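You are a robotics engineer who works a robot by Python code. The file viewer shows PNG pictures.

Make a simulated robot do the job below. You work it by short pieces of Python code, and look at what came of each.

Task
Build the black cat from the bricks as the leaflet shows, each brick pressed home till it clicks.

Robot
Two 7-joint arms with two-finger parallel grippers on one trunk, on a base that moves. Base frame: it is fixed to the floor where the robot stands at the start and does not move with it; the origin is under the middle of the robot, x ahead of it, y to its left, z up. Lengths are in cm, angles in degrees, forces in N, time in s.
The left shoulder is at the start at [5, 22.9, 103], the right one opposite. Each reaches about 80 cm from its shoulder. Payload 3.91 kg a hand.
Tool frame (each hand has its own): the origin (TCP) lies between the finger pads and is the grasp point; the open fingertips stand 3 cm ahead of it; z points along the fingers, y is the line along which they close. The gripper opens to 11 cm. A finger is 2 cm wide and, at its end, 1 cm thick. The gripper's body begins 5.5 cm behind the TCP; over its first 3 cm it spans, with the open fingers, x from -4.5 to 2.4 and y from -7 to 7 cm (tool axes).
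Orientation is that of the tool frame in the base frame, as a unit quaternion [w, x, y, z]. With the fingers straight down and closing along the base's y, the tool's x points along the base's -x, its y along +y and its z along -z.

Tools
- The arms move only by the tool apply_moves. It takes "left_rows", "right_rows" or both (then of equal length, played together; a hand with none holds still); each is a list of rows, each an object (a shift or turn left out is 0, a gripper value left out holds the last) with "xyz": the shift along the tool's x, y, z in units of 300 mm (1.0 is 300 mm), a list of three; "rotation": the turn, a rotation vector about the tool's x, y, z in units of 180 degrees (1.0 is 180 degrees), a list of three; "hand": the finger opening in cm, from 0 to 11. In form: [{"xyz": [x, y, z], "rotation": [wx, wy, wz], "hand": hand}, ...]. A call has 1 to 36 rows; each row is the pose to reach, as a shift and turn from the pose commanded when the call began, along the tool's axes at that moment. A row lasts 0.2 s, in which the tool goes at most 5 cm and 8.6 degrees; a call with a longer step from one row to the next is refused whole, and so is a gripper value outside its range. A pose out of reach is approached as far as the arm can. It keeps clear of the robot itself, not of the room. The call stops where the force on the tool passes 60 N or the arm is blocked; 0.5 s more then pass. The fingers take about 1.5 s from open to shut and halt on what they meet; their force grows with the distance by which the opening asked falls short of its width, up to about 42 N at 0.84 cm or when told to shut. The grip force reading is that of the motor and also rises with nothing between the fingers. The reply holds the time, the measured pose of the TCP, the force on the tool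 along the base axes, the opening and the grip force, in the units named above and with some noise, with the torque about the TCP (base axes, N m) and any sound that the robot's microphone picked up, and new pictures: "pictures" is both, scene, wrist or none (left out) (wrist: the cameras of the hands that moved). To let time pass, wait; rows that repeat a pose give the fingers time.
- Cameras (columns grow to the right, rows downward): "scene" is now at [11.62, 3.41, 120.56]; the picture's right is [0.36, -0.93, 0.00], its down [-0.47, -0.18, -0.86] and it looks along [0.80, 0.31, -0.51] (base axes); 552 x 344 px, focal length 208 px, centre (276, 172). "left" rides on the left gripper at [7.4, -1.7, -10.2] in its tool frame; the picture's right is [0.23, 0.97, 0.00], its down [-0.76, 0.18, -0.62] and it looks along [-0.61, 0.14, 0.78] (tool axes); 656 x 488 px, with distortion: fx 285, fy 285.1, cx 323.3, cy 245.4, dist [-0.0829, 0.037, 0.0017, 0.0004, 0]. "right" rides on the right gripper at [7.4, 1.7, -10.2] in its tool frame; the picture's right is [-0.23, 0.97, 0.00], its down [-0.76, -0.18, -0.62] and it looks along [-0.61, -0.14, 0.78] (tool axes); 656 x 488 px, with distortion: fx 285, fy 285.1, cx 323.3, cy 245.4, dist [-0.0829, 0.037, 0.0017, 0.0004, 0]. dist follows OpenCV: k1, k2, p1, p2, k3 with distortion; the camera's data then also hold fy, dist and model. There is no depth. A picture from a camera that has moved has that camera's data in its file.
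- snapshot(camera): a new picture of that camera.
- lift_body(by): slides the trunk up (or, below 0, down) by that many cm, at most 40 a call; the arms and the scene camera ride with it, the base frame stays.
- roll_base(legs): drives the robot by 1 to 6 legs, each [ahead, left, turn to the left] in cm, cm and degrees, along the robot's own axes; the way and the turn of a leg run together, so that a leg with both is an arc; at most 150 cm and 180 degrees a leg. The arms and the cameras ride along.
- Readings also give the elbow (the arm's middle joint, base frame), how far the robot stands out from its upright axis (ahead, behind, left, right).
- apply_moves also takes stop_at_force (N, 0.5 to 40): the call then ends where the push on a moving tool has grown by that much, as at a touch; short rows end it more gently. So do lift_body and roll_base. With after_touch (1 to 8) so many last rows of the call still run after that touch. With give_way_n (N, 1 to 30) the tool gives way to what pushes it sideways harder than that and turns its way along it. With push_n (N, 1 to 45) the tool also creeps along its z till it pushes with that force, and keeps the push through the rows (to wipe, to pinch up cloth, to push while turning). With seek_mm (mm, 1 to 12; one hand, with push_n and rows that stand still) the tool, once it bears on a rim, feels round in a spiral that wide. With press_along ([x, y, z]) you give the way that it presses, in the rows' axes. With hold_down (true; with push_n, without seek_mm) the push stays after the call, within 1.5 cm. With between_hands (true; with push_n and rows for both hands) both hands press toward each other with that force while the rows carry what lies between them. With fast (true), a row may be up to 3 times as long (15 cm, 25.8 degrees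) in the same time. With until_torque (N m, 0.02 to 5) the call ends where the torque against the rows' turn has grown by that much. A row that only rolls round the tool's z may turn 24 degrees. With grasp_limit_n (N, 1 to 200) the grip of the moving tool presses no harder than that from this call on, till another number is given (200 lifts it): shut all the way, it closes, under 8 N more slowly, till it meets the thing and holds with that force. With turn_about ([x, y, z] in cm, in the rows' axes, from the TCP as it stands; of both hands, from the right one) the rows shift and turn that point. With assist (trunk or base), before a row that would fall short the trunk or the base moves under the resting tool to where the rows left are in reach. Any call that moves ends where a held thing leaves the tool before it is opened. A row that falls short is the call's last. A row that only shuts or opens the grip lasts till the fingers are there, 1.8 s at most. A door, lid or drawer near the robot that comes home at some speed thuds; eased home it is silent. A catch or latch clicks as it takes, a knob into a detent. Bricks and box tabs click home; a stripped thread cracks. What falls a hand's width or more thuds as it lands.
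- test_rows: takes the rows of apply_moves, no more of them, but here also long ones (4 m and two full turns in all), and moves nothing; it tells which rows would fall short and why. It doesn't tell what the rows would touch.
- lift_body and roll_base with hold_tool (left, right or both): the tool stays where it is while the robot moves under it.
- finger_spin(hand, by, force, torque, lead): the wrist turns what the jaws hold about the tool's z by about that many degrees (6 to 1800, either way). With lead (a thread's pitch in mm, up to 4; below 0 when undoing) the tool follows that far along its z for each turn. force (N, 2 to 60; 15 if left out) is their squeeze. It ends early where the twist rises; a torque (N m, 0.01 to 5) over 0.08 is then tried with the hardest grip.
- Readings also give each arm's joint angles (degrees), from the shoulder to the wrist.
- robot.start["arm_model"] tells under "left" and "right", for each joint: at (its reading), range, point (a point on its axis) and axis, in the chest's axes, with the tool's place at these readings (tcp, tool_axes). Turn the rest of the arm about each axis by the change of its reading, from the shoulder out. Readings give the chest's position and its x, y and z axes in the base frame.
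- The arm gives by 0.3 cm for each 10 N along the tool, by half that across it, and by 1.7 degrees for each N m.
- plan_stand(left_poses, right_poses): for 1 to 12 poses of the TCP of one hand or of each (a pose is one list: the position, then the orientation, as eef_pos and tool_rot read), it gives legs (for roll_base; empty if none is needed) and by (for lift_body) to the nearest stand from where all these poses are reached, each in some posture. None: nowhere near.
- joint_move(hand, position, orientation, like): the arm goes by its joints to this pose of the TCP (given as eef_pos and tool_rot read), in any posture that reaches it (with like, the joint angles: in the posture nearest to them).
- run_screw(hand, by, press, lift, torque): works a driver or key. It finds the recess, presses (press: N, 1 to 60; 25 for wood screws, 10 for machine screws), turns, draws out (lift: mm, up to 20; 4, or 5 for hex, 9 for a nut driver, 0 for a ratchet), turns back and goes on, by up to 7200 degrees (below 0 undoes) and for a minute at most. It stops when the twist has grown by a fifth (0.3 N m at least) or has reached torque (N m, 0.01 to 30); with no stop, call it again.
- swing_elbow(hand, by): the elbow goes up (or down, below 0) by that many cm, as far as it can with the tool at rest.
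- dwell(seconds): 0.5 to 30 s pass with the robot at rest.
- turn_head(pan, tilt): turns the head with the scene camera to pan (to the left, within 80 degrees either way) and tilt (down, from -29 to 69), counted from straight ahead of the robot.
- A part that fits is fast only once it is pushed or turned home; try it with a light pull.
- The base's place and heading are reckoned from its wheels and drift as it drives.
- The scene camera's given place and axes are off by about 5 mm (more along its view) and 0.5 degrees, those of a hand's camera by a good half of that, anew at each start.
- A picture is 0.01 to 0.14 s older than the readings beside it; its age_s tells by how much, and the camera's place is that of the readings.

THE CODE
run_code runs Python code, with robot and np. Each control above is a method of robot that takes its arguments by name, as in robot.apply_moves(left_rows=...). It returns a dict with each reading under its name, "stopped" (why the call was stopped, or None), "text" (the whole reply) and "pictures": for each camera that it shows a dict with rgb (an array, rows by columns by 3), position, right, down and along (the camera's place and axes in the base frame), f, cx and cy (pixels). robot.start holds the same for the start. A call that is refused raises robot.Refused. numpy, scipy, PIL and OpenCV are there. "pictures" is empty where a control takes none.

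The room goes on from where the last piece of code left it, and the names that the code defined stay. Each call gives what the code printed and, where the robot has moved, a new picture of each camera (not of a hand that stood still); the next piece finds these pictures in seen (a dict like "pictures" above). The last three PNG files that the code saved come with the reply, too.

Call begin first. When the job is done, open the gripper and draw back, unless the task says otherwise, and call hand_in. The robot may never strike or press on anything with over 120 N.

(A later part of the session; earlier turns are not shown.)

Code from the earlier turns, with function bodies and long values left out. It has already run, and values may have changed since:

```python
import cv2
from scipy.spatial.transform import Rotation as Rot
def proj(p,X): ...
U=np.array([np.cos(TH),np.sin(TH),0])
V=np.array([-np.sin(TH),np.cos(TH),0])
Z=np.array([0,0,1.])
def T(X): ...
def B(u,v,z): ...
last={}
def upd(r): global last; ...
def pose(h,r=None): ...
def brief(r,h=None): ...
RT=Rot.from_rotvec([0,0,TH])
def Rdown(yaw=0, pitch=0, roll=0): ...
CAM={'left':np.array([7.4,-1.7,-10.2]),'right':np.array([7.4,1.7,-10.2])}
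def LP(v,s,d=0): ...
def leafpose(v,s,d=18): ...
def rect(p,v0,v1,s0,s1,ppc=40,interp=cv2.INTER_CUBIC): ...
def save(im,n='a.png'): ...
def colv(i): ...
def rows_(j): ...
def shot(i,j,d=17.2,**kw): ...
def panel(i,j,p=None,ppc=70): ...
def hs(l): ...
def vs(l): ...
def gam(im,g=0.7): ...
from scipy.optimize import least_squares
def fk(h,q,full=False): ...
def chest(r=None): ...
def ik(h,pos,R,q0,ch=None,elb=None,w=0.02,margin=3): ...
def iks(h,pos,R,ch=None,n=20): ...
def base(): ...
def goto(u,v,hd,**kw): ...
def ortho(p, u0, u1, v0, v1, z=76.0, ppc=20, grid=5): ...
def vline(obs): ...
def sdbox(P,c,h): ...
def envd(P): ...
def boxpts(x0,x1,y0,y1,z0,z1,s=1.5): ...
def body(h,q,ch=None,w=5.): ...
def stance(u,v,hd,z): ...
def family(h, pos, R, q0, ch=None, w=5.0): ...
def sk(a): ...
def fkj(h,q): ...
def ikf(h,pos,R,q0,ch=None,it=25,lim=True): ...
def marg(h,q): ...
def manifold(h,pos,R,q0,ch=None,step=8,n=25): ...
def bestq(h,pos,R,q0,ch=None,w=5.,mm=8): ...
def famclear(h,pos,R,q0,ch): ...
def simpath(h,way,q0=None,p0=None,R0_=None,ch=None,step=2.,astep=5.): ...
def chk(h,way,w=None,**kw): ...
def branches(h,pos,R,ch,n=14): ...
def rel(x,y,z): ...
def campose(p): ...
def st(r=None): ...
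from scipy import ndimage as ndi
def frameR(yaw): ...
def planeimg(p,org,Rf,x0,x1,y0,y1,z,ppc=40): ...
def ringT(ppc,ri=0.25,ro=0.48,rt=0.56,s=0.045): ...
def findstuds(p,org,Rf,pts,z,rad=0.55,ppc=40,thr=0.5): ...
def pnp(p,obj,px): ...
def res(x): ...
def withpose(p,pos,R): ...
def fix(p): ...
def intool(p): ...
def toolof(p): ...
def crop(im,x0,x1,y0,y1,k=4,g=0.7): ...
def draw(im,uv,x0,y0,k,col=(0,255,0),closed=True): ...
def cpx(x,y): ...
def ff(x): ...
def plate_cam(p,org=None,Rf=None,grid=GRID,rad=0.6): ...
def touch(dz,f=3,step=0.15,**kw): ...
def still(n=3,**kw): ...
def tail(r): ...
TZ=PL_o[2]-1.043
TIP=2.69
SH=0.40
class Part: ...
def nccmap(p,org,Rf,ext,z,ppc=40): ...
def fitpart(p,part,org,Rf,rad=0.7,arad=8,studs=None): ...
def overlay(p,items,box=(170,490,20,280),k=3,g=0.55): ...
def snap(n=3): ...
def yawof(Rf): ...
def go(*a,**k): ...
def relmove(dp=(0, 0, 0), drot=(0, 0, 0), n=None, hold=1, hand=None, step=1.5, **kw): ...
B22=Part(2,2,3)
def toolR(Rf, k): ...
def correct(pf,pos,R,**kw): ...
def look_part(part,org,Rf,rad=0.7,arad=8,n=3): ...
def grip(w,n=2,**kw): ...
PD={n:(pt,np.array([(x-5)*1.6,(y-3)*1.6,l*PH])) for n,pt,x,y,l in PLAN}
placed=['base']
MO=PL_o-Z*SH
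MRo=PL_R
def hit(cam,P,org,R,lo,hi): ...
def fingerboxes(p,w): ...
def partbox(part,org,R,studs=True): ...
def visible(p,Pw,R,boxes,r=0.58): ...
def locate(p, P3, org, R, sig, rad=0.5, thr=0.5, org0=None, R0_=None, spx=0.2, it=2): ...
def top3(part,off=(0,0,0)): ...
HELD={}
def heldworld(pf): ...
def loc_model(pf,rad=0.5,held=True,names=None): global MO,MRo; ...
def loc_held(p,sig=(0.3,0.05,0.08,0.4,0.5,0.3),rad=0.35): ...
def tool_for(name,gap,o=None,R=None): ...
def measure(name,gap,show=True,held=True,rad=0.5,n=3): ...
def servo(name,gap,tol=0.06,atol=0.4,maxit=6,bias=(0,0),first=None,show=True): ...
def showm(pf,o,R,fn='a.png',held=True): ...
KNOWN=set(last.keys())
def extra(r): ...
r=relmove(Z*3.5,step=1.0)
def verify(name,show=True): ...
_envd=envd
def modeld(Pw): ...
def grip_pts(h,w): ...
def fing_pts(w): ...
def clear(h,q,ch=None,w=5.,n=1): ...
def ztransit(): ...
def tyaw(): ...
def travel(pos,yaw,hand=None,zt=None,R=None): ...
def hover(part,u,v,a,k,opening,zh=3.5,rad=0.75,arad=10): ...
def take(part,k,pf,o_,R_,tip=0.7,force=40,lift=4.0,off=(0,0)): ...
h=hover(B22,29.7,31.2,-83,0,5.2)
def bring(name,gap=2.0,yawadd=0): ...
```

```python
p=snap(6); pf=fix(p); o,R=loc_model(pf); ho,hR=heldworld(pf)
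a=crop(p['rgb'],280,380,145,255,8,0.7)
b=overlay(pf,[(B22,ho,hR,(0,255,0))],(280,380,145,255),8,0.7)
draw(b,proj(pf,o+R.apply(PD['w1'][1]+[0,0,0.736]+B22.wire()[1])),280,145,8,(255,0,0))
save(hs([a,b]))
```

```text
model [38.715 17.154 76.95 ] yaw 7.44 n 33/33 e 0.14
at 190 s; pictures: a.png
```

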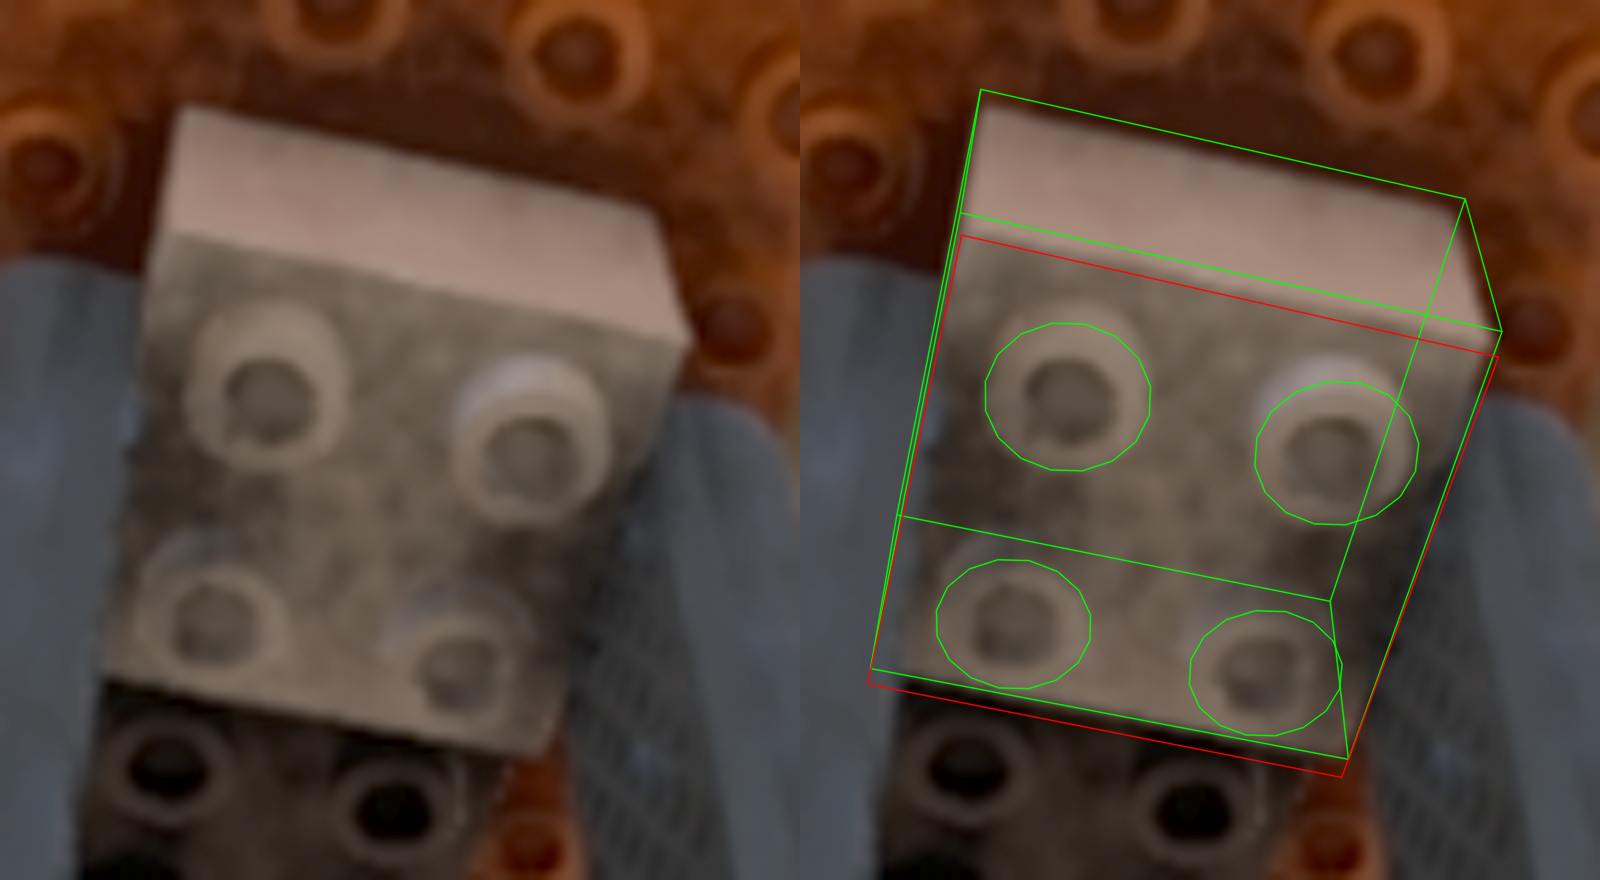

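```python
CLR=0.015
def faces(part):
    a,b,h=part.nx*.8-CLR,part.ny*.8-CLR,part.h
    c=[(-a,-b),(a,-b),(a,b),(-a,b)]; x0,x1,y0,y1=-a,a,-b,b
    if part.slope=='+x': x1=0
    if part.slope=='-x': x0=0
    if part.slope=='-y': y0=0
    t=[(x0,y0),(x1,y0),(x1,y1),(x0,y1)]
    pts=[(x,y,0) for x,y in c]+[(x,y,h) for x,y in t]+[(x,y,LIP) for (x,y),tt in zip(c,t) if (x,y)!=tt]
    return np.array(pts,float)
LIP=0.4
from scipy.spatial import ConvexHull
def part_edges(part):
    P=faces(part); H=ConvexHull(P); E=[]
    for i,s in enumerate(H.simplices):
        for j in H.neighbors[i]:
            if j>i and H.equations[i,:3]@H.equations[j,:3]<0.99:
                a,b=list(set(s)&set(H.simplices[j])); E.append((P[a],P[b],H.equations[i],H.equations[j]))
    return E
def edge_obs(p,part,org,R,boxes,rng_px=4.5,seg=0.7):
    cam=np.array(p['position']); cl=R.inv().apply(cam-org); img=(p['rgb'].astype(np.float32)/255.)**0.8
    bx=list(boxes)+[(org,R,[x-.5,y-.5,part.h+0.01],[x+.5,y+.5,part.h+SH]) for x,y in part.studs]; out=[]
    for a,b,f1,f2 in part_edges(part):
        v1=(f1[:3]@cl+f1[3])/np.linalg.norm(cl); v2=(f2[:3]@cl+f2[3])/np.linalg.norm(cl)
        if max(v1,v2)<0.12: continue
        if 0<min(v1,v2)<0.12: continue
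        L=np.linalg.norm(b-a); n=max(1,int(L/seg))
        for k in range(n):
            ts=(0.12+(L-0.24)*(k+np.linspace(0,1,7))/n)/L; Q=a+np.outer(ts,b-a); W=org+R.apply(Q)
            if any(hit(cam,W,*q).any() for q in bx): continue
            uv=proj(p,W); d=uv[-1]-uv[0]
            if np.linalg.norm(d)<3 or uv[:,1].min()<6: continue
            nr=np.array([-d[1],d[0]])/np.linalg.norm(d); s=np.arange(-rng_px-1,rng_px+1.01,0.25)
            xy=(uv[:,None]+s[None,:,None]*nr).astype(np.float32)
            pr=cv2.remap(img,xy[...,0],xy[...,1],cv2.INTER_CUBIC).mean(0)
            g=np.linalg.norm(ndi.gaussian_filter1d(pr,2,axis=0,order=1),axis=1)*4; gw=(g*np.exp(-s**2/(2*rng_px**2)))[4:-4]; i=gw.argmax()+4
            while 4<i<len(g)-5 and max(g[i-1],g[i+1])>g[i]: i+=1 if g[i+1]>g[i-1] else -1
            if i<=4 or i>=len(g)-5 or g[i]<0.012: continue
            so=s[i]+0.25*(g[i-1]-g[i+1])/(2*(g[i-1]-2*g[i]+g[i+1]))
            out.append((Q[3],uv[3]+so*nr,nr,min(1,g[i]/0.05)))
    return out
def edgefit(p,part,org,R,sig,boxes,org0=None,R0_=None,spx=0.4,it=2,rng_px=4.5):
    org0=org if org0 is None else org0; R0_=R0_ or R; sig=np.array(sig,float); sig[3:]=np.radians(sig[3:])
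    for k in range(it):
        ob=edge_obs(p,part,org,R,boxes,rng_px if k==0 else 2.5)
        if len(ob)<3: return org,R,0,9.,ob
        Q,px,nr,w=[np.array(a) for a in zip(*ob)]
        def f(x): return np.r_[((proj(p,org0+R0_.apply(x[:3])+(R0_*Rot.from_rotvec(x[3:])).apply(Q))-px)*nr).sum(1)*w/spx,x/sig]
        s=least_squares(f,np.r_[R0_.inv().apply(org-org0),(R0_.inv()*R).as_rotvec()],loss='cauchy',x_scale=[1,1,1,.1,.1,.1]); x=s.x
        org=org0+R0_.apply(x[:3]); R=R0_*Rot.from_rotvec(x[3:])
    e=((proj(p,org+R.apply(Q))-px)*nr).sum(1)
    return org,R,len(ob),float(np.median(np.abs(e))),ob
def held_edges(p,setit=True,sig=(0.3,0.03,0.06,0.4,0.4,0.25),fn=None):
    pi=intool(p); part=HELD['part']; sg=list(sig)
    if abs(HELD['R'].apply([1,0,0])[1])>0.7: sg=[sig[1],sig[0],sig[2],sig[4],sig[3],sig[5]]
    o,R,n,e,ob=edgefit(pi,part,HELD['o'],HELD['R'],sg,fingerboxes(pi,last['left_gripper_width']-0.2),HELD['o0'],HELD['R0'])
    print('held(edges)',o,np.degrees((R*HELD['R0'].inv()).as_rotvec()),'n %d e %.2f'%(n,e))
    if setit and n>=4: HELD['o'],HELD['R']=o,R
    if fn:
        uv=proj(pi,o+R.apply(faces(part))); x0,y0=np.maximum(uv.min(0)-14,0).astype(int); x1,y1=(uv.max(0)+14).astype(int); k=min(5,520/(y1-y0),640/(x1-x0))
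        im=overlay(pi,[(part,o,R,(0,255,0))],(x0,x1,y0,y1),k)
        for a in ob: cv2.circle(im,tuple(np.round((a[1]-[x0,y0]+.5)*k-.5).astype(int).tolist()),2,(255,0,0),-1)
        save(im,fn)
held_edges(p,fn='a.png')
ho,hR=heldworld(pf); print(R.inv().apply(ho-o)-PD['w1'][1],np.degrees((R.inv()*hR).as_rotvec()))
```

```text
held(edges) [0.103 0.019 3.67 ] [ 0.036 -0.014 -0.006] n 13 e 0.04
[0.002 0.014 0.559] [ 0.095 -0.02   0.605]
at 190 s; pictures: a.png
```

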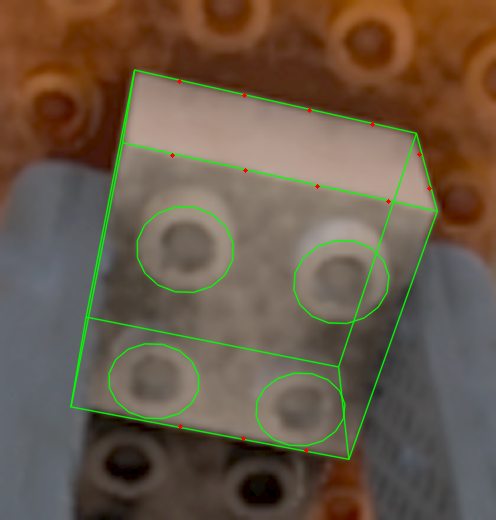

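```python
def measure(name,gap,show=True,held=True,rad=0.5,n=3):
    p=snap(n); pf=fix(p)
    if held=='edges': held_edges(p)
    o,R=loc_model(pf,rad); ho,hR=heldworld(pf)
    d=R.inv().apply(ho-o)-PD[name][1]; dr=np.degrees((R.inv()*hR).as_rotvec())
    print('  >>',name,'offset',d,'rot',dr)
    if show: showm(pf,o,R)
    return pf,o,R,d,dr
r=relmove(-Z*0.8,drot=[0,0,np.radians(-0.4)],n=8,hold=0,stop_at_force=3); st()
r=still(5,push_n=3); st(); extra(r)
m=measure('w1',0,show=False,held='edges')
```

```text
STOPPED stopped in row 5 (left hand): the force on the tool changed by as much as was asked; the commanded pose now lies on the row's line, as far along as the tool got
T [36.638 21.836 81.04 ] F [0.8, 0.5, 0.0] M [-0.03, -0.05, 0.0] w 3.02 gf 42.1 q [-6, 97, -73, 84, 140, -17, 48] (7.2, 'grip', 'model')
T [36.638 21.836 81.04 ] F [-0.2, 0.1, 1.9] M [-0.03, 0.02, -0.03] w 3.02 gf 42.0 q [-6, 97, -73, 84, 140, -17, 49] (7.2, 'grip', 'model')
{} [] mean [-0.4, 0.43, 2.83]
held(edges) [0.099 0.024 3.679] [ 0.06   0.004 -0.002] n 13 e 0.04
model [38.603 17.262 76.931] yaw 7.58 n 28/28 e 0.12
  >> w1 offset [ 0.006 -0.003  0.312] rot [-0.196  0.095  0.109]
at 192 s; pictures: scene
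```

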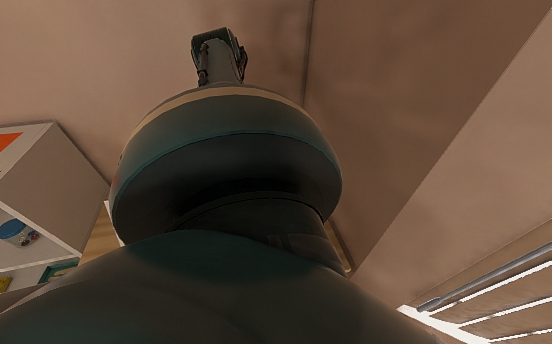

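```python
def press(name,f,n=10):
    r=still(n,push_n=f); st(); extra(r)
    m=measure(name,0,show=False,held='edges'); return r.get('heard'),m
def release(name,w,lift=3.5,show=True):
    r=still(12,push_n=1.5); print('unload',r['left_mean force'],r['left_force'],r.get('heard'))
    r=relmove(Z*0.05,hold=1,hand=None)
    r=grip(w,2); extra(r)
    r=relmove(Z*lift,step=1.0); st(); extra(r)
    HELD.clear(); verify(name,show)
def verify(name,show=True):
    p=snap(3); pf=fix(p)
    if name not in placed: placed.append(name)
    o,R=loc_model(pf,names=[n for n in placed if n!=name],held=False)
    part,off=PD[name]
    bx=fingerboxes(pf,last['left_gripper_width'])+[partbox(PD[n][0],o+R.apply(PD[n][1]),R,False) for n in placed if n not in(name,'base')]
    o2,R2,n,e,ob=edgefit(pf,part,o+R.apply(off),R,[0.03,0.03,0.5,1,1,0.5],bx)
    print('  verify',name,R.inv().apply(o2-o)-off,np.degrees((R.inv()*R2).as_rotvec()),n,round(e,2))
    if show: showm(pf,o,R,held=False)
hd_,m=press('w1',22)
if hd_=='click': release('w1',4.2)
```

```text
T [36.498 21.806 80.73 ] F [-2.2, 3.6, 22.1] M [-0.19, 0.29, -0.02] w 3.02 gf 42.2 q [-6, 96, -73, 83, 140, -18, 48] (6.8, 'grip', 'model')
{'heard': 'click'} ['heard: click'] mean [-1.9, 2.27, 18.47]
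held(edges) [0.07  0.036 3.743] [0.054 0.019 0.017] n 13 e 0.04
model [38.718 17.172 76.972] yaw 7.44 n 29/29 e 0.13
  >> w1 offset [-0.007  0.028 -0.047] rot [-0.345  0.024  0.03 ]
unload [-0.01, 0.55, 3.18] [0.1, -0.8, 1.6] None
{} [] mean [0.08, 0.22, 1.1]
T [36.517 21.617 84.02 ] F [0.6, 0.7, 0.8] M [0.0, -0.03, 0.04] w 4.23 gf 0.1 q [-4, 103, -75, 89, 143, -18, 46] (7.7, 'grip', 'leaf')
{} [] mean None
model [38.72  17.141 76.914] yaw 7.43 n 35/35 e 0.13
  verify w1 [-0.006  0.013 -0.07 ] [-0.766 -0.448  0.113] 18 0.05
at 200 s; pictures: scene, left, a.png
```

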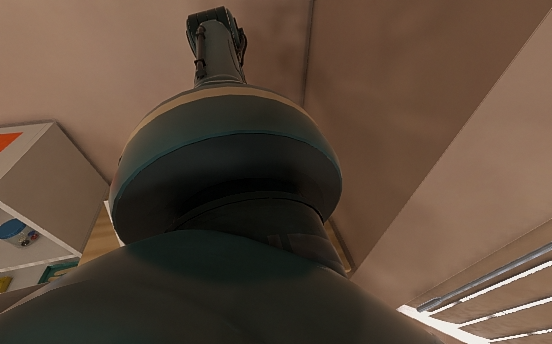

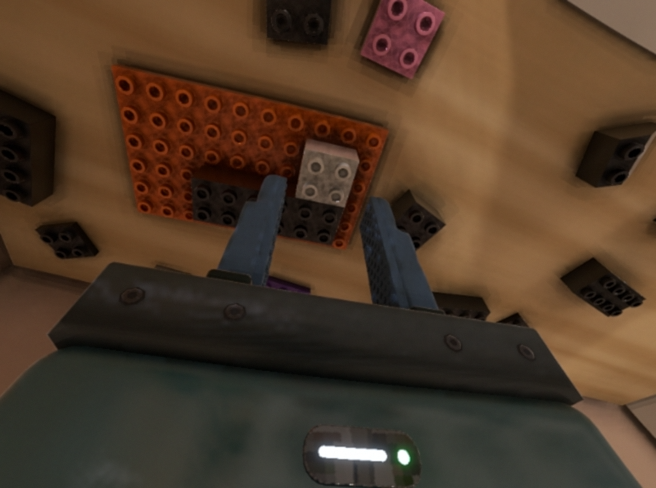

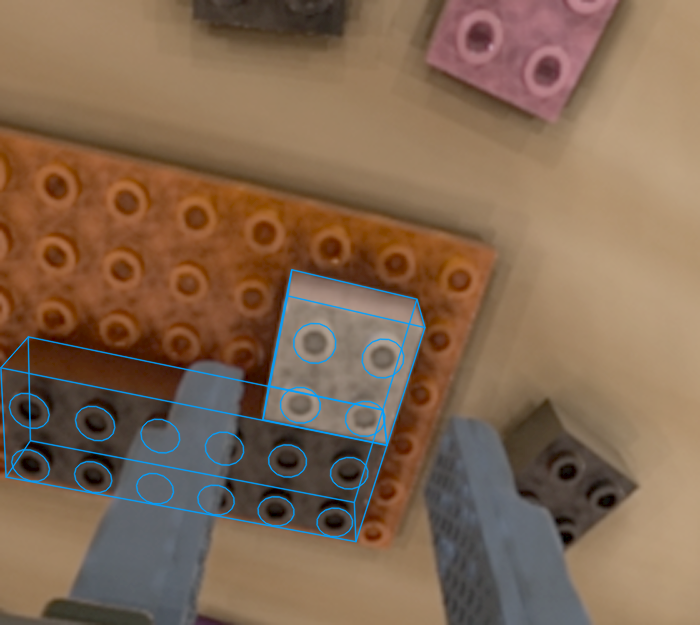

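```python
def envd(P):
    d=_envd(P); n=np.array([-0.79,0.61]); c=np.array([-0.7,-1.1])
    d['rwall']=np.maximum(P[:,1]+1.0+0.018*P[:,0],(P[:,:2]-c)@n)
    d['bwall']=55.4+0.02*P[:,1]-P[:,0]
    return d
WHITE={'w1','w2','wsl','ws4'}
_loc_model=loc_model
def loc_model(pf,rad=0.5,held=True,names=None):
    return _loc_model(pf,rad,held,[n for n in (names or placed) if n not in WHITE])
def look_part(part,org,Rf,rad=0.7,arad=8,n=3,studs=True):
    pf=fix(snap(n)); sc=np.zeros(1); o_,R_=org,Rf
    if studs: o_,R_,sc=fitpart(pf,part,org,Rf,rad,arad)
    o2,R2,ne,e,ob=edgefit(pf,part,o_,R_,[0.2,0.2,0.05,0.1,0.1,3],fingerboxes(pf,last['left_gripper_width']-0.2),it=3)
    print('part',T(o_),round(yawof(R_),1),'ncc %.2f'%sc.mean(),'| edges',T(o2),round(yawof(R2),1),ne,round(e,2))
    if ne>=6 and e<0.35: o_,R_=o2,frameR(yawof(R2))
    return pf,o_,R_
def showp(pf,part,o_,R_,fn='b.png'):
    uv=proj(pf,o_+R_.apply(faces(part))); x0,y0=np.maximum(uv.min(0)-45,0).astype(int); x1,y1=(uv.max(0)+45).astype(int)
    save(overlay(pf,[(part,o_,R_,(0,255,0))],(x0,x1,y0,y1),min(3.5,450/(y1-y0))),fn)
def tilt_pose(o_,R_,k,pitch,roll=0,tip=0.7,back=0,off=(0,0)):
    R=Rdown(yawof(R_)+k,pitch,roll); zc=R.apply([0,0,1])
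    tipc=o_+R_.apply([off[0],off[1],0]); tipc=np.array([tipc[0],tipc[1],o_[2]+tip])+0.5*(zc-Z*zc[2])
    return tipc-zc*(TIP+back),R
o_=B(30.0,2.3,TZ);R_=frameR(-102)
tp,tR=tilt_pose(o_,R_,0,25,back=5); print(T(tp))
print(chk('left',[(B(33,14,87),Rdown(-60)),(tp+Z*1,tR),(tp,tR),tilt_pose(o_,R_,0,25)],5.0))
r=go(way=[(B(33,14,87),Rdown(-60)),(tp+Z*1,tR),(tp,tR)],hand=5.0,hold=1); st()
pf,o_,R_=look_part(B22,o_,R_,0.8,10); showp(pf,B22,o_,R_)
```

```text
[30.632  5.272 83.969]
((1.9, 'fing', 'rwall'), np.float64(0.02), 19, array([ 27.,  85., -86.,  82., 145., -11., -67.]))
T [30.832  5.26  84.12 ] F [-0.2, -0.2, 0.3] M [-0.05, -0.04, 0.04] w 4.99 gf 0.2 q [32, 95, -91, 90, 147, -12, -68] (4.0, 'fing', 'rwall')
part [30.109  2.749 76.299] -105.6 ncc 0.86 | edges [30.079  2.699 76.302] -105.7 14 0.08
at 204 s; pictures: scene, left, b.png
```

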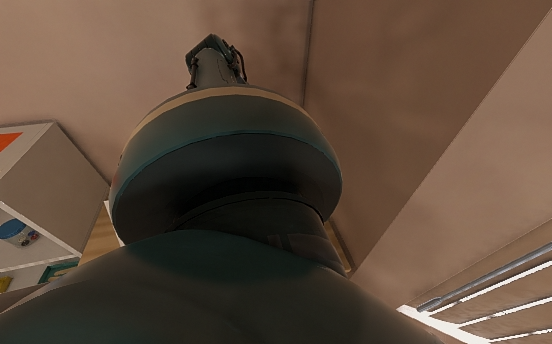

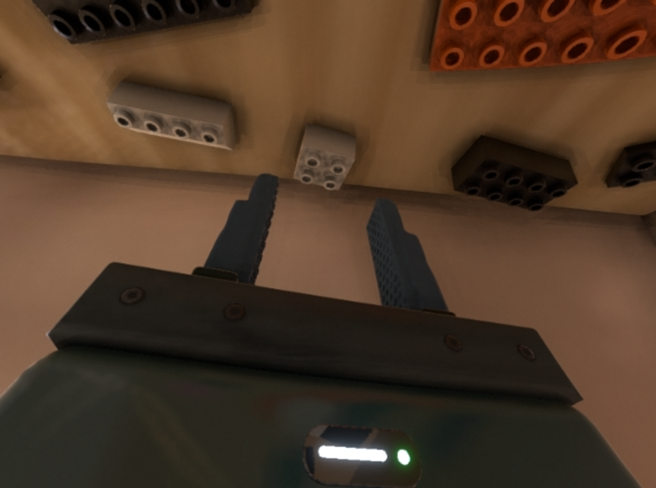

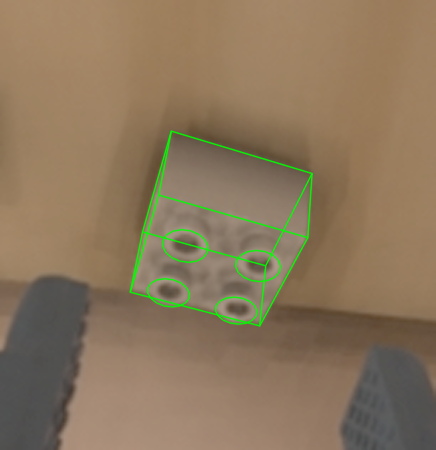

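```python
def take_tilt(part,k,pf,o_,R_,pitch,roll=0,tip=0.75,force=25,lift=(0,0,4),off=(0,0),mincl=0.8):
    tp,tR=tilt_pose(o_,R_,k,pitch,roll,tip,0,off)
    c=chk('left',[(tp,tR)]); print(c); assert c[0][0]>mincl
    correct(pf,*tilt_pose(o_,R_,k,pitch,roll,tip,0.7,off),step=1.0,hold=2,stop_at_force=5); assert not last['stopped']
    pf,o_,R_=look_part(part,o_,R_,studs=False)
    correct(pf,*tilt_pose(o_,R_,k,pitch,roll,tip,0,off),step=0.25,hold=2,stop_at_force=4); st()
    pf,o_,R_=look_part(part,o_,R_,studs=False)
    r=grip(0,2,grasp_limit_n=force); st(); extra(r)
    t_,Rt=toolof(pf); Ho=Rt.inv().apply(o_-t_); HR=Rt.inv()*R_; print('in tool',Ho)
    if roll==0: Ho[1]=0.02
    HELD.clear(); HELD.update(part=part,o=Ho,R=HR,o0=Ho.copy(),R0=HR,k=k)
    r=relmove(Z*0.8,step=1.0,hold=0); r=relmove(U*lift[0]+V*lift[1]+Z*lift[2],step=1.0); st(); extra(r)
    held_edges(snap(),sig=(0.2,0.1,0.2,1,2,1),fn='b.png')
def setdown(u,v,a,opening,zt=None):
    Rt=frameR(a)*HELD['R'].inv(); tp=B(u,v,TZ)-Rt.apply(HELD['o'])
    travel(tp+Z*1.2,a+HELD['k'],R=Rt,zt=zt); st()
    r=relmove(-Z*1.9,n=10,hold=0,stop_at_force=2.5); st(); assert r['stopped']
    r=grip(opening,2); extra(r); HELD.clear()
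    r=relmove(Z*3.5,step=1.2); extra(r)
take_tilt(B22,0,pf,o_,R_,25,lift=(0,2,4))
```

```text
((1.9, 'grip', 'rwall'), np.float64(0.01), 10, array([ 32.,  85., -92.,  81., 154., -13., -79.]))
corr [-0.439 -1.401 -3.961] [ 0.304 -0.323 -3.797]
part [30.079  2.699 76.302] -105.7 ncc 0.00 | edges [30.05   2.595 76.302] -105.5 14 0.13
corr [ 0.019 -0.424 -0.681] [ 0.057  0.199 -0.064]
T [30.326  3.621 79.51 ] F [-0.4, 0.2, -0.6] M [0.0, -0.01, 0.04] w 4.99 gf 0.0 q [30, 86, -90, 81, 154, -12, -78] (2.0, 'grip', 'rwall')
part [30.05   2.595 76.302] -105.5 ncc 0.00 | edges [30.101  2.762 76.284] -105.4 14 0.11
T [30.328  3.631 79.51 ] F [0.8, -0.4, -0.2] M [0.02, -0.01, 0.02] w 3.1 gf 24.0 q [30, 86, -90, 81, 154, -12, -78] (2.0, 'grip', 'rwall')
{} [] mean [-0.16, -0.05, 0.0]
in tool [ 0.477 -0.09   3.295]
T [30.231  5.55  84.18 ] F [0.6, -0.7, 0.6] M [0.0, -0.02, 0.01] w 3.1 gf 23.9 q [31, 95, -90, 91, 147, -12, -72] (4.0, 'grip', 'rwall')
{} [] mean None
held(edges) [0.499 0.02  3.282] [ 0.081  0.232 -0.009] n 9 e 0.03
at 211 s; pictures: scene, left, b.png
```

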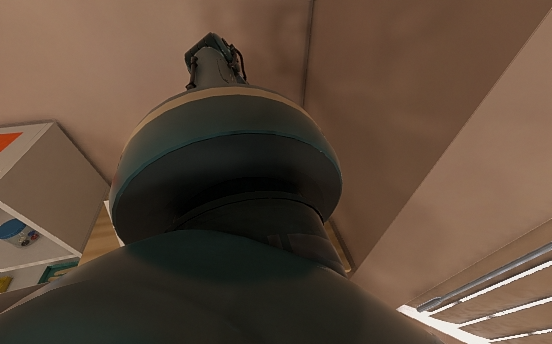

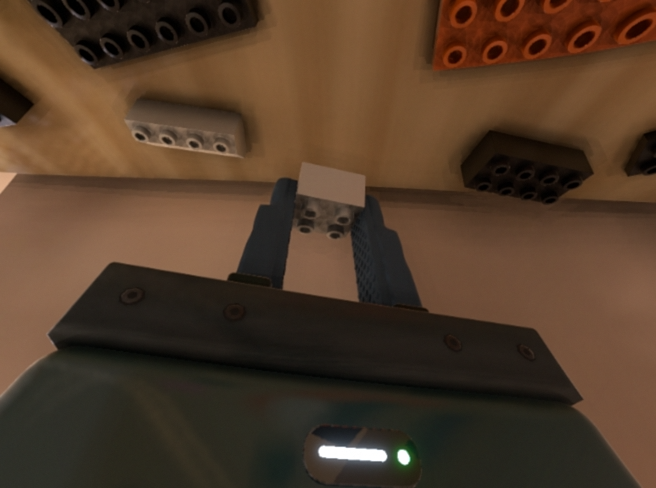

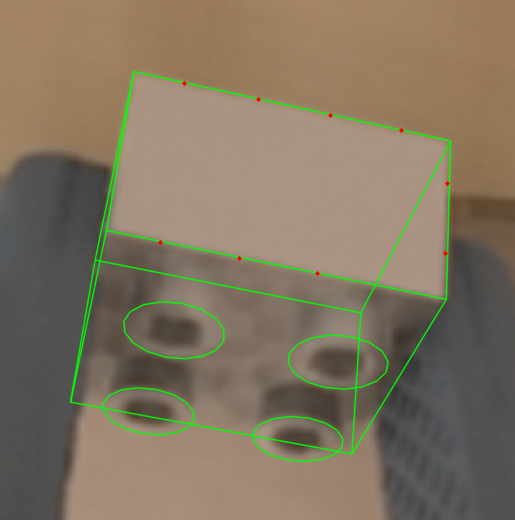

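```python
assert 2.8<last['left_gripper_width']<3.3
setdown(38,37,-82,5.2)
h=hover(B22,38,37,-82,0,5.2)
```

```text
T [37.733 37.892 80.59 ] F [0.5, -0.4, 0.0] M [-0.05, -0.05, 0.02] w 3.1 gf 23.8 q [101, 142, -145, 72, 137, -36, -93] (4.6, 'fore', 'leaf')
STOPPED stopped in row 9 (left hand): the force on the tool changed by as much as was asked; the commanded pose now lies on the row's line, as far along as the tool got
T [37.608 37.931 79.47 ] F [-1.0, -0.5, 1.0] M [0.03, -0.01, 0.01] w 3.1 gf 24.5 q [104, 142, -146, 70, 136, -36, -94] (3.8, 'fore', 'leaf')
{} [] mean [-0.23, 0.1, 0.34]
{} [] mean None
T [38.083 36.725 83.29 ] F [0.3, 0.0, 0.7] M [0.01, -0.02, -0.01] w 5.17 gf 0.1 q [70, 116, -144, 83, 132, -23, -59] (11.5, 'grip', 'bwall')
part [37.772 36.928 76.299] -82.0 ncc 0.79 | edges [37.769 36.94  76.306] -81.9 24 0.18
at 221 s; pictures: scene, left, b.png
```

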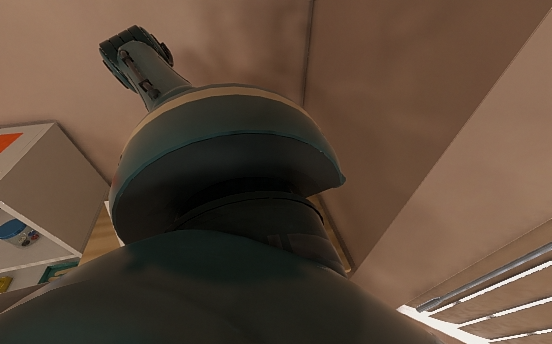

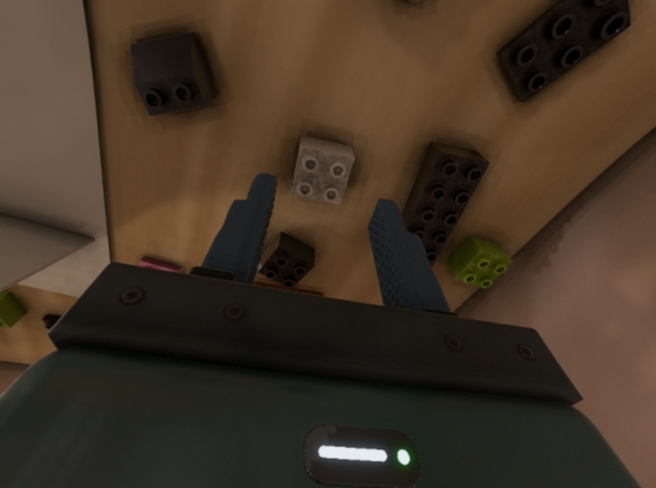

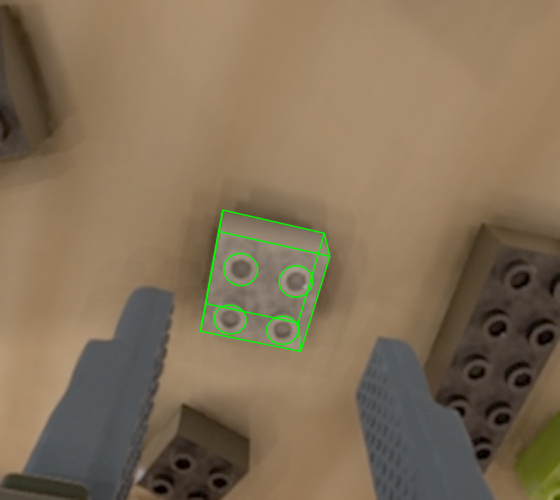

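```python
def take(part,k,pf,o_,R_,tip=0.7,force=40,lift=4.0,off=(0,0),studs=False):
    def tgt(dz): return o_+R_.apply([off[0],off[1],0])+Z*(TIP+tip+dz)
    c=chk('left',[(tgt(0),toolR(R_,k))]); print(c); assert c[0][0]>0.8
    correct(pf,tgt(0.5),toolR(R_,k),step=1.0,hold=2,stop_at_force=6); assert not last['stopped']
    pf,o_,R_=look_part(part,o_,R_,0.4,4,studs=studs)
    correct(pf,tgt(0),toolR(R_,k),step=0.25,hold=2,stop_at_force=4); st()
    pf,o_,R_=look_part(part,o_,R_,0.4,4,studs=studs)
    r=grip(0,2,grasp_limit_n=force); extra(r)
    t_,Rt=toolof(pf); Ho=Rt.inv().apply(o_-t_); HR=Rt.inv()*R_
    Rq=Rdown(k).inv()*frameR(0); dv=(HR*Rq.inv()).as_rotvec(); print('in tool',Ho,np.degrees(dv))
    HR=Rot.from_rotvec([0.5*dv[0],dv[1],0])*Rq; Ho[1]=0.02
    HELD.clear(); HELD.update(part=part,o=Ho,R=HR,o0=Ho.copy(),R0=HR,k=k)
    held_edges(snap())
    r=relmove(Z*lift,step=1.0); st(); extra(r)
    held_edges(snap(),fn='b.png')
def elbow_up(by=10):
    e0=T(last['left_elbow']); r=upd(robot.swing_elbow(hand='left',by=by)); print('elbow',e0,'->',T(r['left_elbow'])); st()
elbow_up()
h=look_part(B22,h[1],h[2],studs=False)
take(B22,0,*h)
def bring(name,gap=2.6,bias=(0,0),low=0.75,held='edges'):
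    tp,tR=tool_for(name,gap); y=yawof(MRo)+HELD['k']
    travel(tp+MRo.apply([bias[0]*1.5,bias[1]*1.5,0]),y,R=tR); st()
    m=measure(name,gap,show=False,rad=0.7,held=held)
    m=servo(name,low,first=m,bias=bias,tol=0.07); st(); return m
m=bring('w2',bias=(0,-0.08))
```

```text
elbow [ 25.535  40.715 129.24 ] -> [ 26.48   38.285 129.89 ]
T [38.095 36.733 83.27 ] F [0.1, -0.2, 0.5] M [0.03, 0.06, -0.02] w 5.17 gf 0.1 q [61, 112, -142, 84, 148, -20, -70] (11.3, 'grip', 'bwall')
part [37.769 36.94  76.306] -81.9 ncc 0.00 | edges [37.78  36.946 76.309] -82.1 24 0.17
((10.6, 'grip', 'model'), np.float64(2.26), 1, array([  54.,  104., -142.,   84.,  163.,  -14.,  -77.]))
corr [-0.277  0.106 -3.191] [0.194 0.112 0.074]
part [37.78  36.946 76.309] -82.1 ncc 0.00 | edges [37.735 36.874 76.319] -82.2 14 0.13
corr [ 0.06  -0.105 -0.474] [ 0.2    0.006 -0.181]
T [38.025 36.831 79.61 ] F [-0.4, -0.8, 0.2] M [0.02, -0.02, 0.01] w 5.17 gf 0.0 q [100, 131, -147, 77, 95, -41, -45] (7.4, 'upper', 'prop2')
part [37.735 36.874 76.319] -82.2 ncc 0.00 | edges [37.874 36.852 76.332] -82.1 14 0.1
{} [] mean [-0.12, 0.1, 0.33]
in tool [ 0.048 -0.049  3.403] [-0.223 -0.149  0.014]
held(edges) [0.045 0.027 3.391] [ 0.052  0.144 -0.002] n 10 e 0.08
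T [38.017 36.843 83.86 ] F [-0.1, 0.2, -0.8] M [-0.02, 0.01, -0.02] w 3.03 gf 41.8 q [91, 132, -138, 84, 96, -43, -43] (8.5, 'upper', 'prop2')
{} [] mean None
held(edges) [0.053 0.022 3.395] [0.012 0.183 0.009] n 10 e 0.07
T [37.14  15.425 83.05 ] F [0.8, -0.2, 0.1] M [-0.04, 0.0, -0.01] w 3.03 gf 41.6 q [85, 98, -140, 82, 102, -36, 74] (8.8, 'grip', 'leaf')
held(edges) [0.078 0.026 3.39 ] [0.021 0.618 0.005] n 10 e 0.06
model [38.771 17.08  76.877] yaw 7.47 n 21/21 e 0.16
  >> w2 offset [-0.02  -0.221  2.591] rot [-0.015  0.056 -0.048]
model [38.79  17.036 76.988] yaw 7.40 n 18/18 e 0.22
  >> w2 offset [-0.04  -0.015  0.677] rot [ 0.054  0.178 -0.057]
T [37.384 15.503 81.14 ] F [-0.8, -0.5, 0.8] M [0.03, 0.01, -0.01] w 3.03 gf 42.4 q [84, 93, -145, 78, 111, -31, 70] (7.4, 'grip', 'model')
at 233 s; pictures: scene, left, b.png, a.png
```

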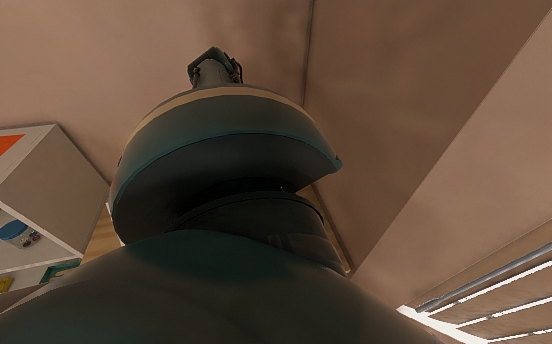

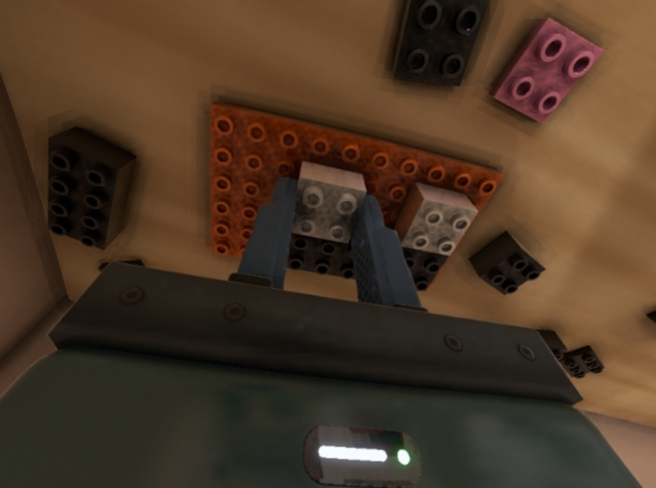

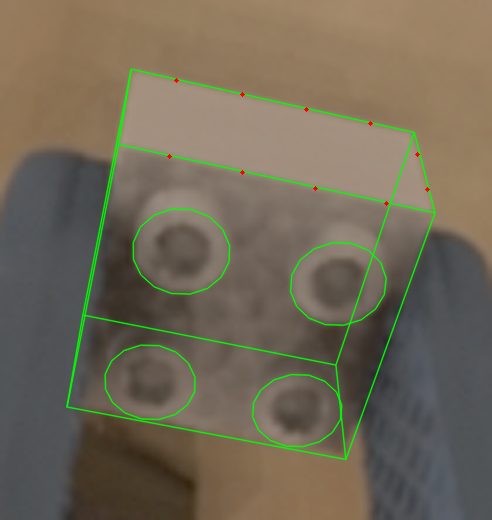

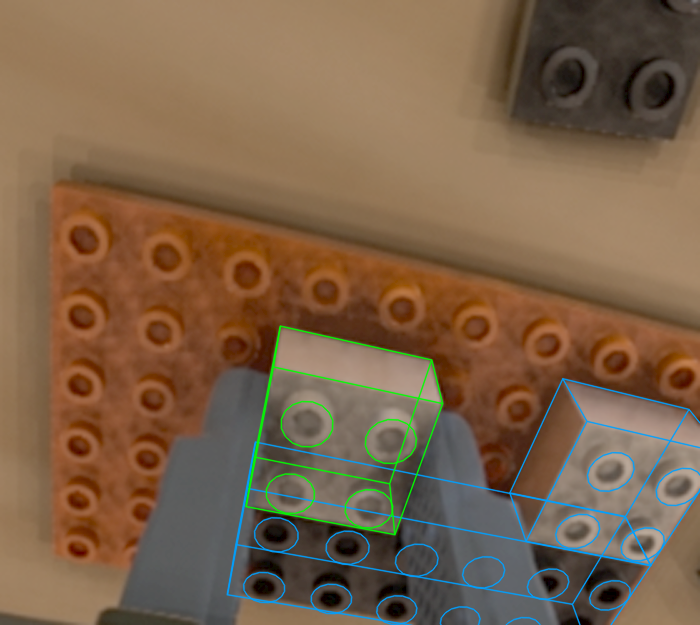

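```python
def seat(name,f,w,dz=0.9,held='edges',tol=0.12,lift=3.5,show=True):
    r=relmove(-Z*dz,n=int(dz/0.1),hold=0,stop_at_force=3); extra(r)
    r=still(4,push_n=3); st(); extra(r)
    m=measure(name,0,show=False,held=held); d,dr=m[3],m[4]
    if np.abs(d[:2]).max()>tol or d[2]>0.45 or np.abs(dr).max()>2: print('NOT ALIGNED'); showm(*m[:3]); return False
    r=still(10 if f<30 else 14,push_n=f); st(); extra(r); heard=r.get('heard')
    m=measure(name,0,show=False,held=held)
    if heard!='click': print('NO CLICK'); showm(*m[:3]); return False
    release(name,w,lift,show); return True
seat('w2',22,4.2)
```

```text
STOPPED stopped in row 5 (left hand): the force on the tool changed by as much as was asked; the commanded pose now lies on the row's line, as far along as the tool got
{'stopped in row 5 (left hand)': "the force on the tool changed by as much as was asked; the commanded pose now lies on the row's line, as far along as the tool got"} ["stopped in row 5 (left hand): the force on the tool changed by as much as was asked; the commanded pose now lies on the row's line, as far along as the tool got"] mean None
T [37.241 15.371 80.78 ] F [-0.2, -0.2, 3.1] M [-0.01, 0.06, 0.0] w 3.03 gf 41.9 q [83, 92, -146, 78, 113, -30, 69] (7.1, 'grip', 'model')
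{} [] mean [0.11, 0.17, 2.95]
held(edges) [0.074 0.032 3.383] [0.046 0.514 0.005] n 10 e 0.07
model [38.735 17.239 76.947] yaw 7.38 n 19/19 e 0.20
  >> w2 offset [-0.022 -0.095  0.37 ] rot [ 0.095  0.118 -0.059]
T [37.241 15.371 80.77 ] F [-1.5, 2.4, 19.6] M [0.05, 0.08, -0.02] w 3.03 gf 42.1 q [83, 91, -146, 77, 114, -29, 68] (7.1, 'grip', 'model')
{} [] mean [-1.85, 1.48, 20.7]
held(edges) [0.074 0.033 3.382] [0.041 0.508 0.015] n 10 e 0.07
model [38.744 17.231 76.937] yaw 7.38 n 19/19 e 0.15
  >> w2 offset [-0.021 -0.095  0.373] rot [ 0.105  0.075 -0.047]
NO CLICK
at 238 s; pictures: scene, left, a.png
```

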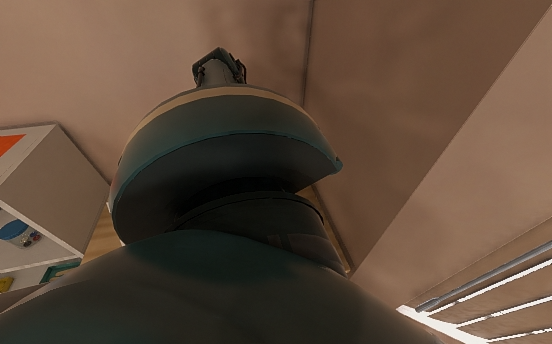

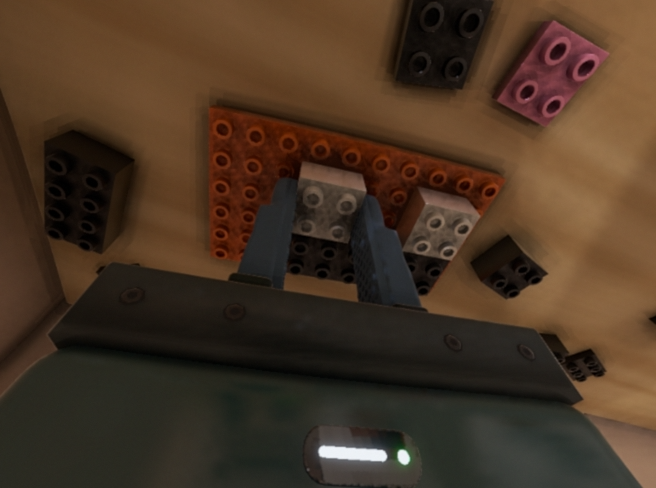

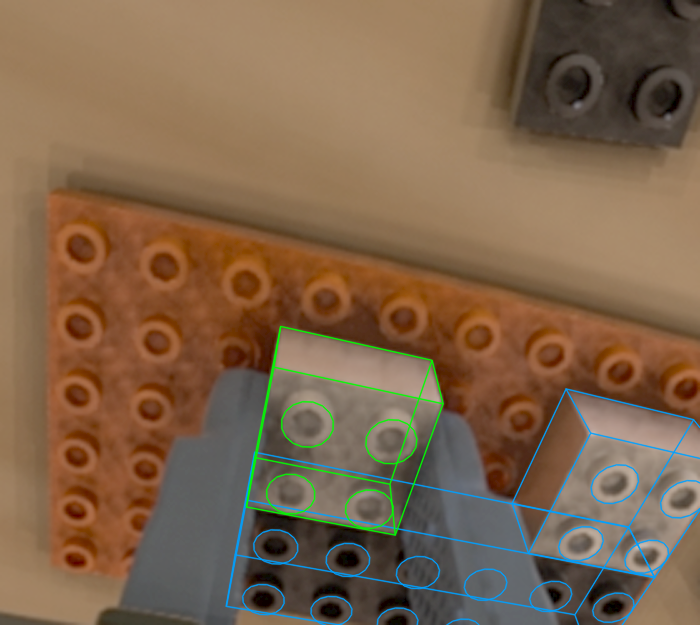

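```python
def extra(r):
    L=[l for l in r['text'].split('\n') if l.split(':')[0] not in KNOWN and not l.startswith('stopped in row')]
    if L: print('  *',L)
r=still(10,push_n=2); st()
r=still(3,push_n=22,seek_mm=2); st(); extra(r); print(r['t'])
m=measure('w2',0,show=False,held='edges')
```

```text
T [37.265 15.386 80.78 ] F [0.0, 0.3, 0.5] M [0.02, -0.02, -0.01] w 3.03 gf 41.4 q [83, 92, -146, 78, 113, -30, 70] (7.0, 'grip', 'model')
STOPPED stopped in row 3 (left hand): it sank and bears again, or is held from two sides; the commanded pose is now the measured one
T [37.447 15.468 80.32 ] F [-0.3, 0.2, 6.6] M [-0.06, -0.01, 0.0] w 3.03 gf 41.8 q [77, 90, -142, 76, 119, -28, 64] (6.4, 'grip', 'model')
  * ['the left tool went since the first touch: [0.23, 0.11, -0.41]', 'heard: click']
256.2
held(edges) [0.066 0.033 3.381] [0.029 0.395 0.022] n 10 e 0.06
model [38.926 17.195 76.955] yaw 6.87 n 19/19 e 0.18
  >> w2 offset [ 0.004  0.032 -0.041] rot [-0.376  0.04  -0.119]
at 256 s; pictures: scene, left
```

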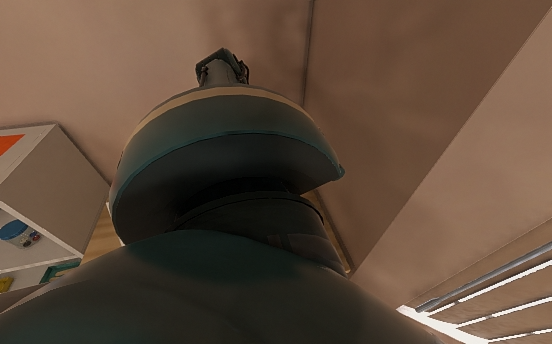

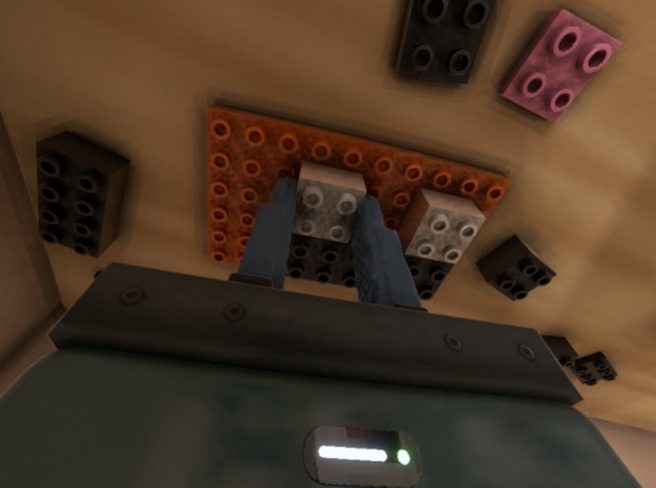

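```python
release('w2',4.2,show=False)
r=go(B(36,24,96),Rdown(-40)); elbow_up()
for bv in (41,47):
  ch=stance(-25.7,bv,-90,126.5); print(bv)
  for k,(u,v,z,y) in {'p23':(46.5,47.7,79.2,-113),'k24':(38.2,49.5,79.6,-100),'k26':(46.2,36.3,79.6,-80),'ear2':(30.2,49.2,79.6,-95),'tail':(39.5,10.5,80,-83),'mid':(38.7,18.5,85,-83),'stage':(38,37,79.6,-83)}.items():
    out=[]
    for q in manifold('left',B(u,v,z),Rdown(y),[-10,90,-70,75,140,-25,-50],ch,step=25,n=8):
        cl=[a for a in clear('left',q,ch,5,n=60) if a[1] in('upper','elbow','fore')][0]
        out.append('%d/%d:%.0f,%d'%(q[0],q[2],cl[0],marg('left',q)))
    print(' ',k,out)
```

```text
unload [-0.23, 0.05, 1.93] [-0.2, 1.0, 3.9] None
T [37.574 15.573 83.69 ] F [1.1, -0.4, -0.2] M [0.01, 0.02, -0.01] w 4.23 gf 0.0 q [78, 97, -134, 80, 107, -36, 70] (8.8, 'grip', 'leaf')
model [38.834 17.292 76.95 ] yaw 6.84 n 21/21 e 0.16
  verify w2 [ 0.004 -0.001  0.001] [-1.094  0.026 -0.   ] 14 0.08
elbow [ 23.06   44.312 133.07 ] -> [ 24.367  29.843 142.31 ]
T [35.996 23.93  96.04 ] F [0.0, 0.3, 0.2] M [0.01, -0.01, -0.02] w 4.23 gf 0.0 q [6, 122, -85, 104, 150, -22, -9] (5.5, 'grip', 'leaf')
41
  p23 []
  k24 ['24/-142:11,4', '7/-124:11,22', '-9/-106:11,40', '-27/-88:11,38', '-44/-70:11,21', '-61/-52:11,4']
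  k26 ['-52/-26:6,2', '-61/-10:6,4', '-63/2:6,2', '-59/14:6,6', '-54/25:6,11', '-46/36:4,19', '-37/47:0,28', '-27/59:-3,36', '-17/71:-3,31', '-6/82:-3,28', '3/94:-3,27', '13/106:-3,30']
  ear2 ['26/-139:5,7', '8/-122:5,24', '-9/-105:5,41', '-27/-87:5,38', '-45/-70:5,20', '-63/-53:5,2']
  tail ['74/-142:7,4', '64/-125:7,21', '53/-106:7,40', '40/-86:7,50', '28/-67:8,50', '16/-47:7,50', '7/-28:6,50', '2/-10:3,47', '2/5:-1,40', '5/20:-4,34', '10/34:-4,29', '17/48:-4,27', '24/61:-4,27', '33/75:-4,30']
  mid ['92/-139:13,7', '74/-123:13,23', '55/-106:13,40', '37/-89:13,53', '19/-72:12,52', '1/-56:12,49', '-17/-40:12,46', '-35/-27:12,30', '-47/-22:11,18', '-56/-22:10,7']
  stage ['60/-142:11,4']
47
  p23 ['-63/12:6,2', '-58/24:6,7', '-52/36:5,13', '-43/48:1,22', '-34/60:-2,31', '-24/73:-3,34', '-14/85:-3,30', '-4/97:-4,29', '4/110:-4,30', '14/122:-4,24', '23/134:-2,12']
  k24 []
  k26 ['7/-85:6,5', '-8/-66:6,10', '-23/-47:6,16', '-36/-29:6,24', '-44/-11:6,21', '-46/2:6,19', '-43/15:5,22', '-37/28:4,28', '-29/39:0,36', '-20/51:-3,36']
  ear2 ['52/-145:5,1', '45/-141:5,5', '29/-128:5,18', '10/-112:5,34', '-7/-96:5,48', '-26/-79:5,39', '-44/-62:5,21', '-63/-47:5,2']
  tail ['66/-137:7,9', '60/-119:8,27', '53/-101:8,32', '45/-81:7,32', '37/-62:5,32', '31/-43:4,32', '26/-24:2,32', '24/-6:-0,32', '24/10:-2,32', '27/27:-2,32', '31/43:-2,32', '36/58:-2,32', '42/74:-1,32', '48/89:-1,32']
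  mid ['89/-140:12,6', '74/-121:12,25', '57/-103:12,43', '41/-84:11,58', '24/-66:11,61', '8/-47:11,62', '-5/-28:10,59', '-15/-10:9,50', '-17/4:7,45', '-13/16:2,35', '-6/27:-3,26', '1/37:-4,20', '9/48:-4,16', '18/59:-4,15']
  stage ['61/-135:10,11', '43/-120:11,26', '25/-104:11,22', '7/-87:11,17', '-10/-71:11,13', '-27/-55:11,6']
at 265 s; pictures: scene, left
```

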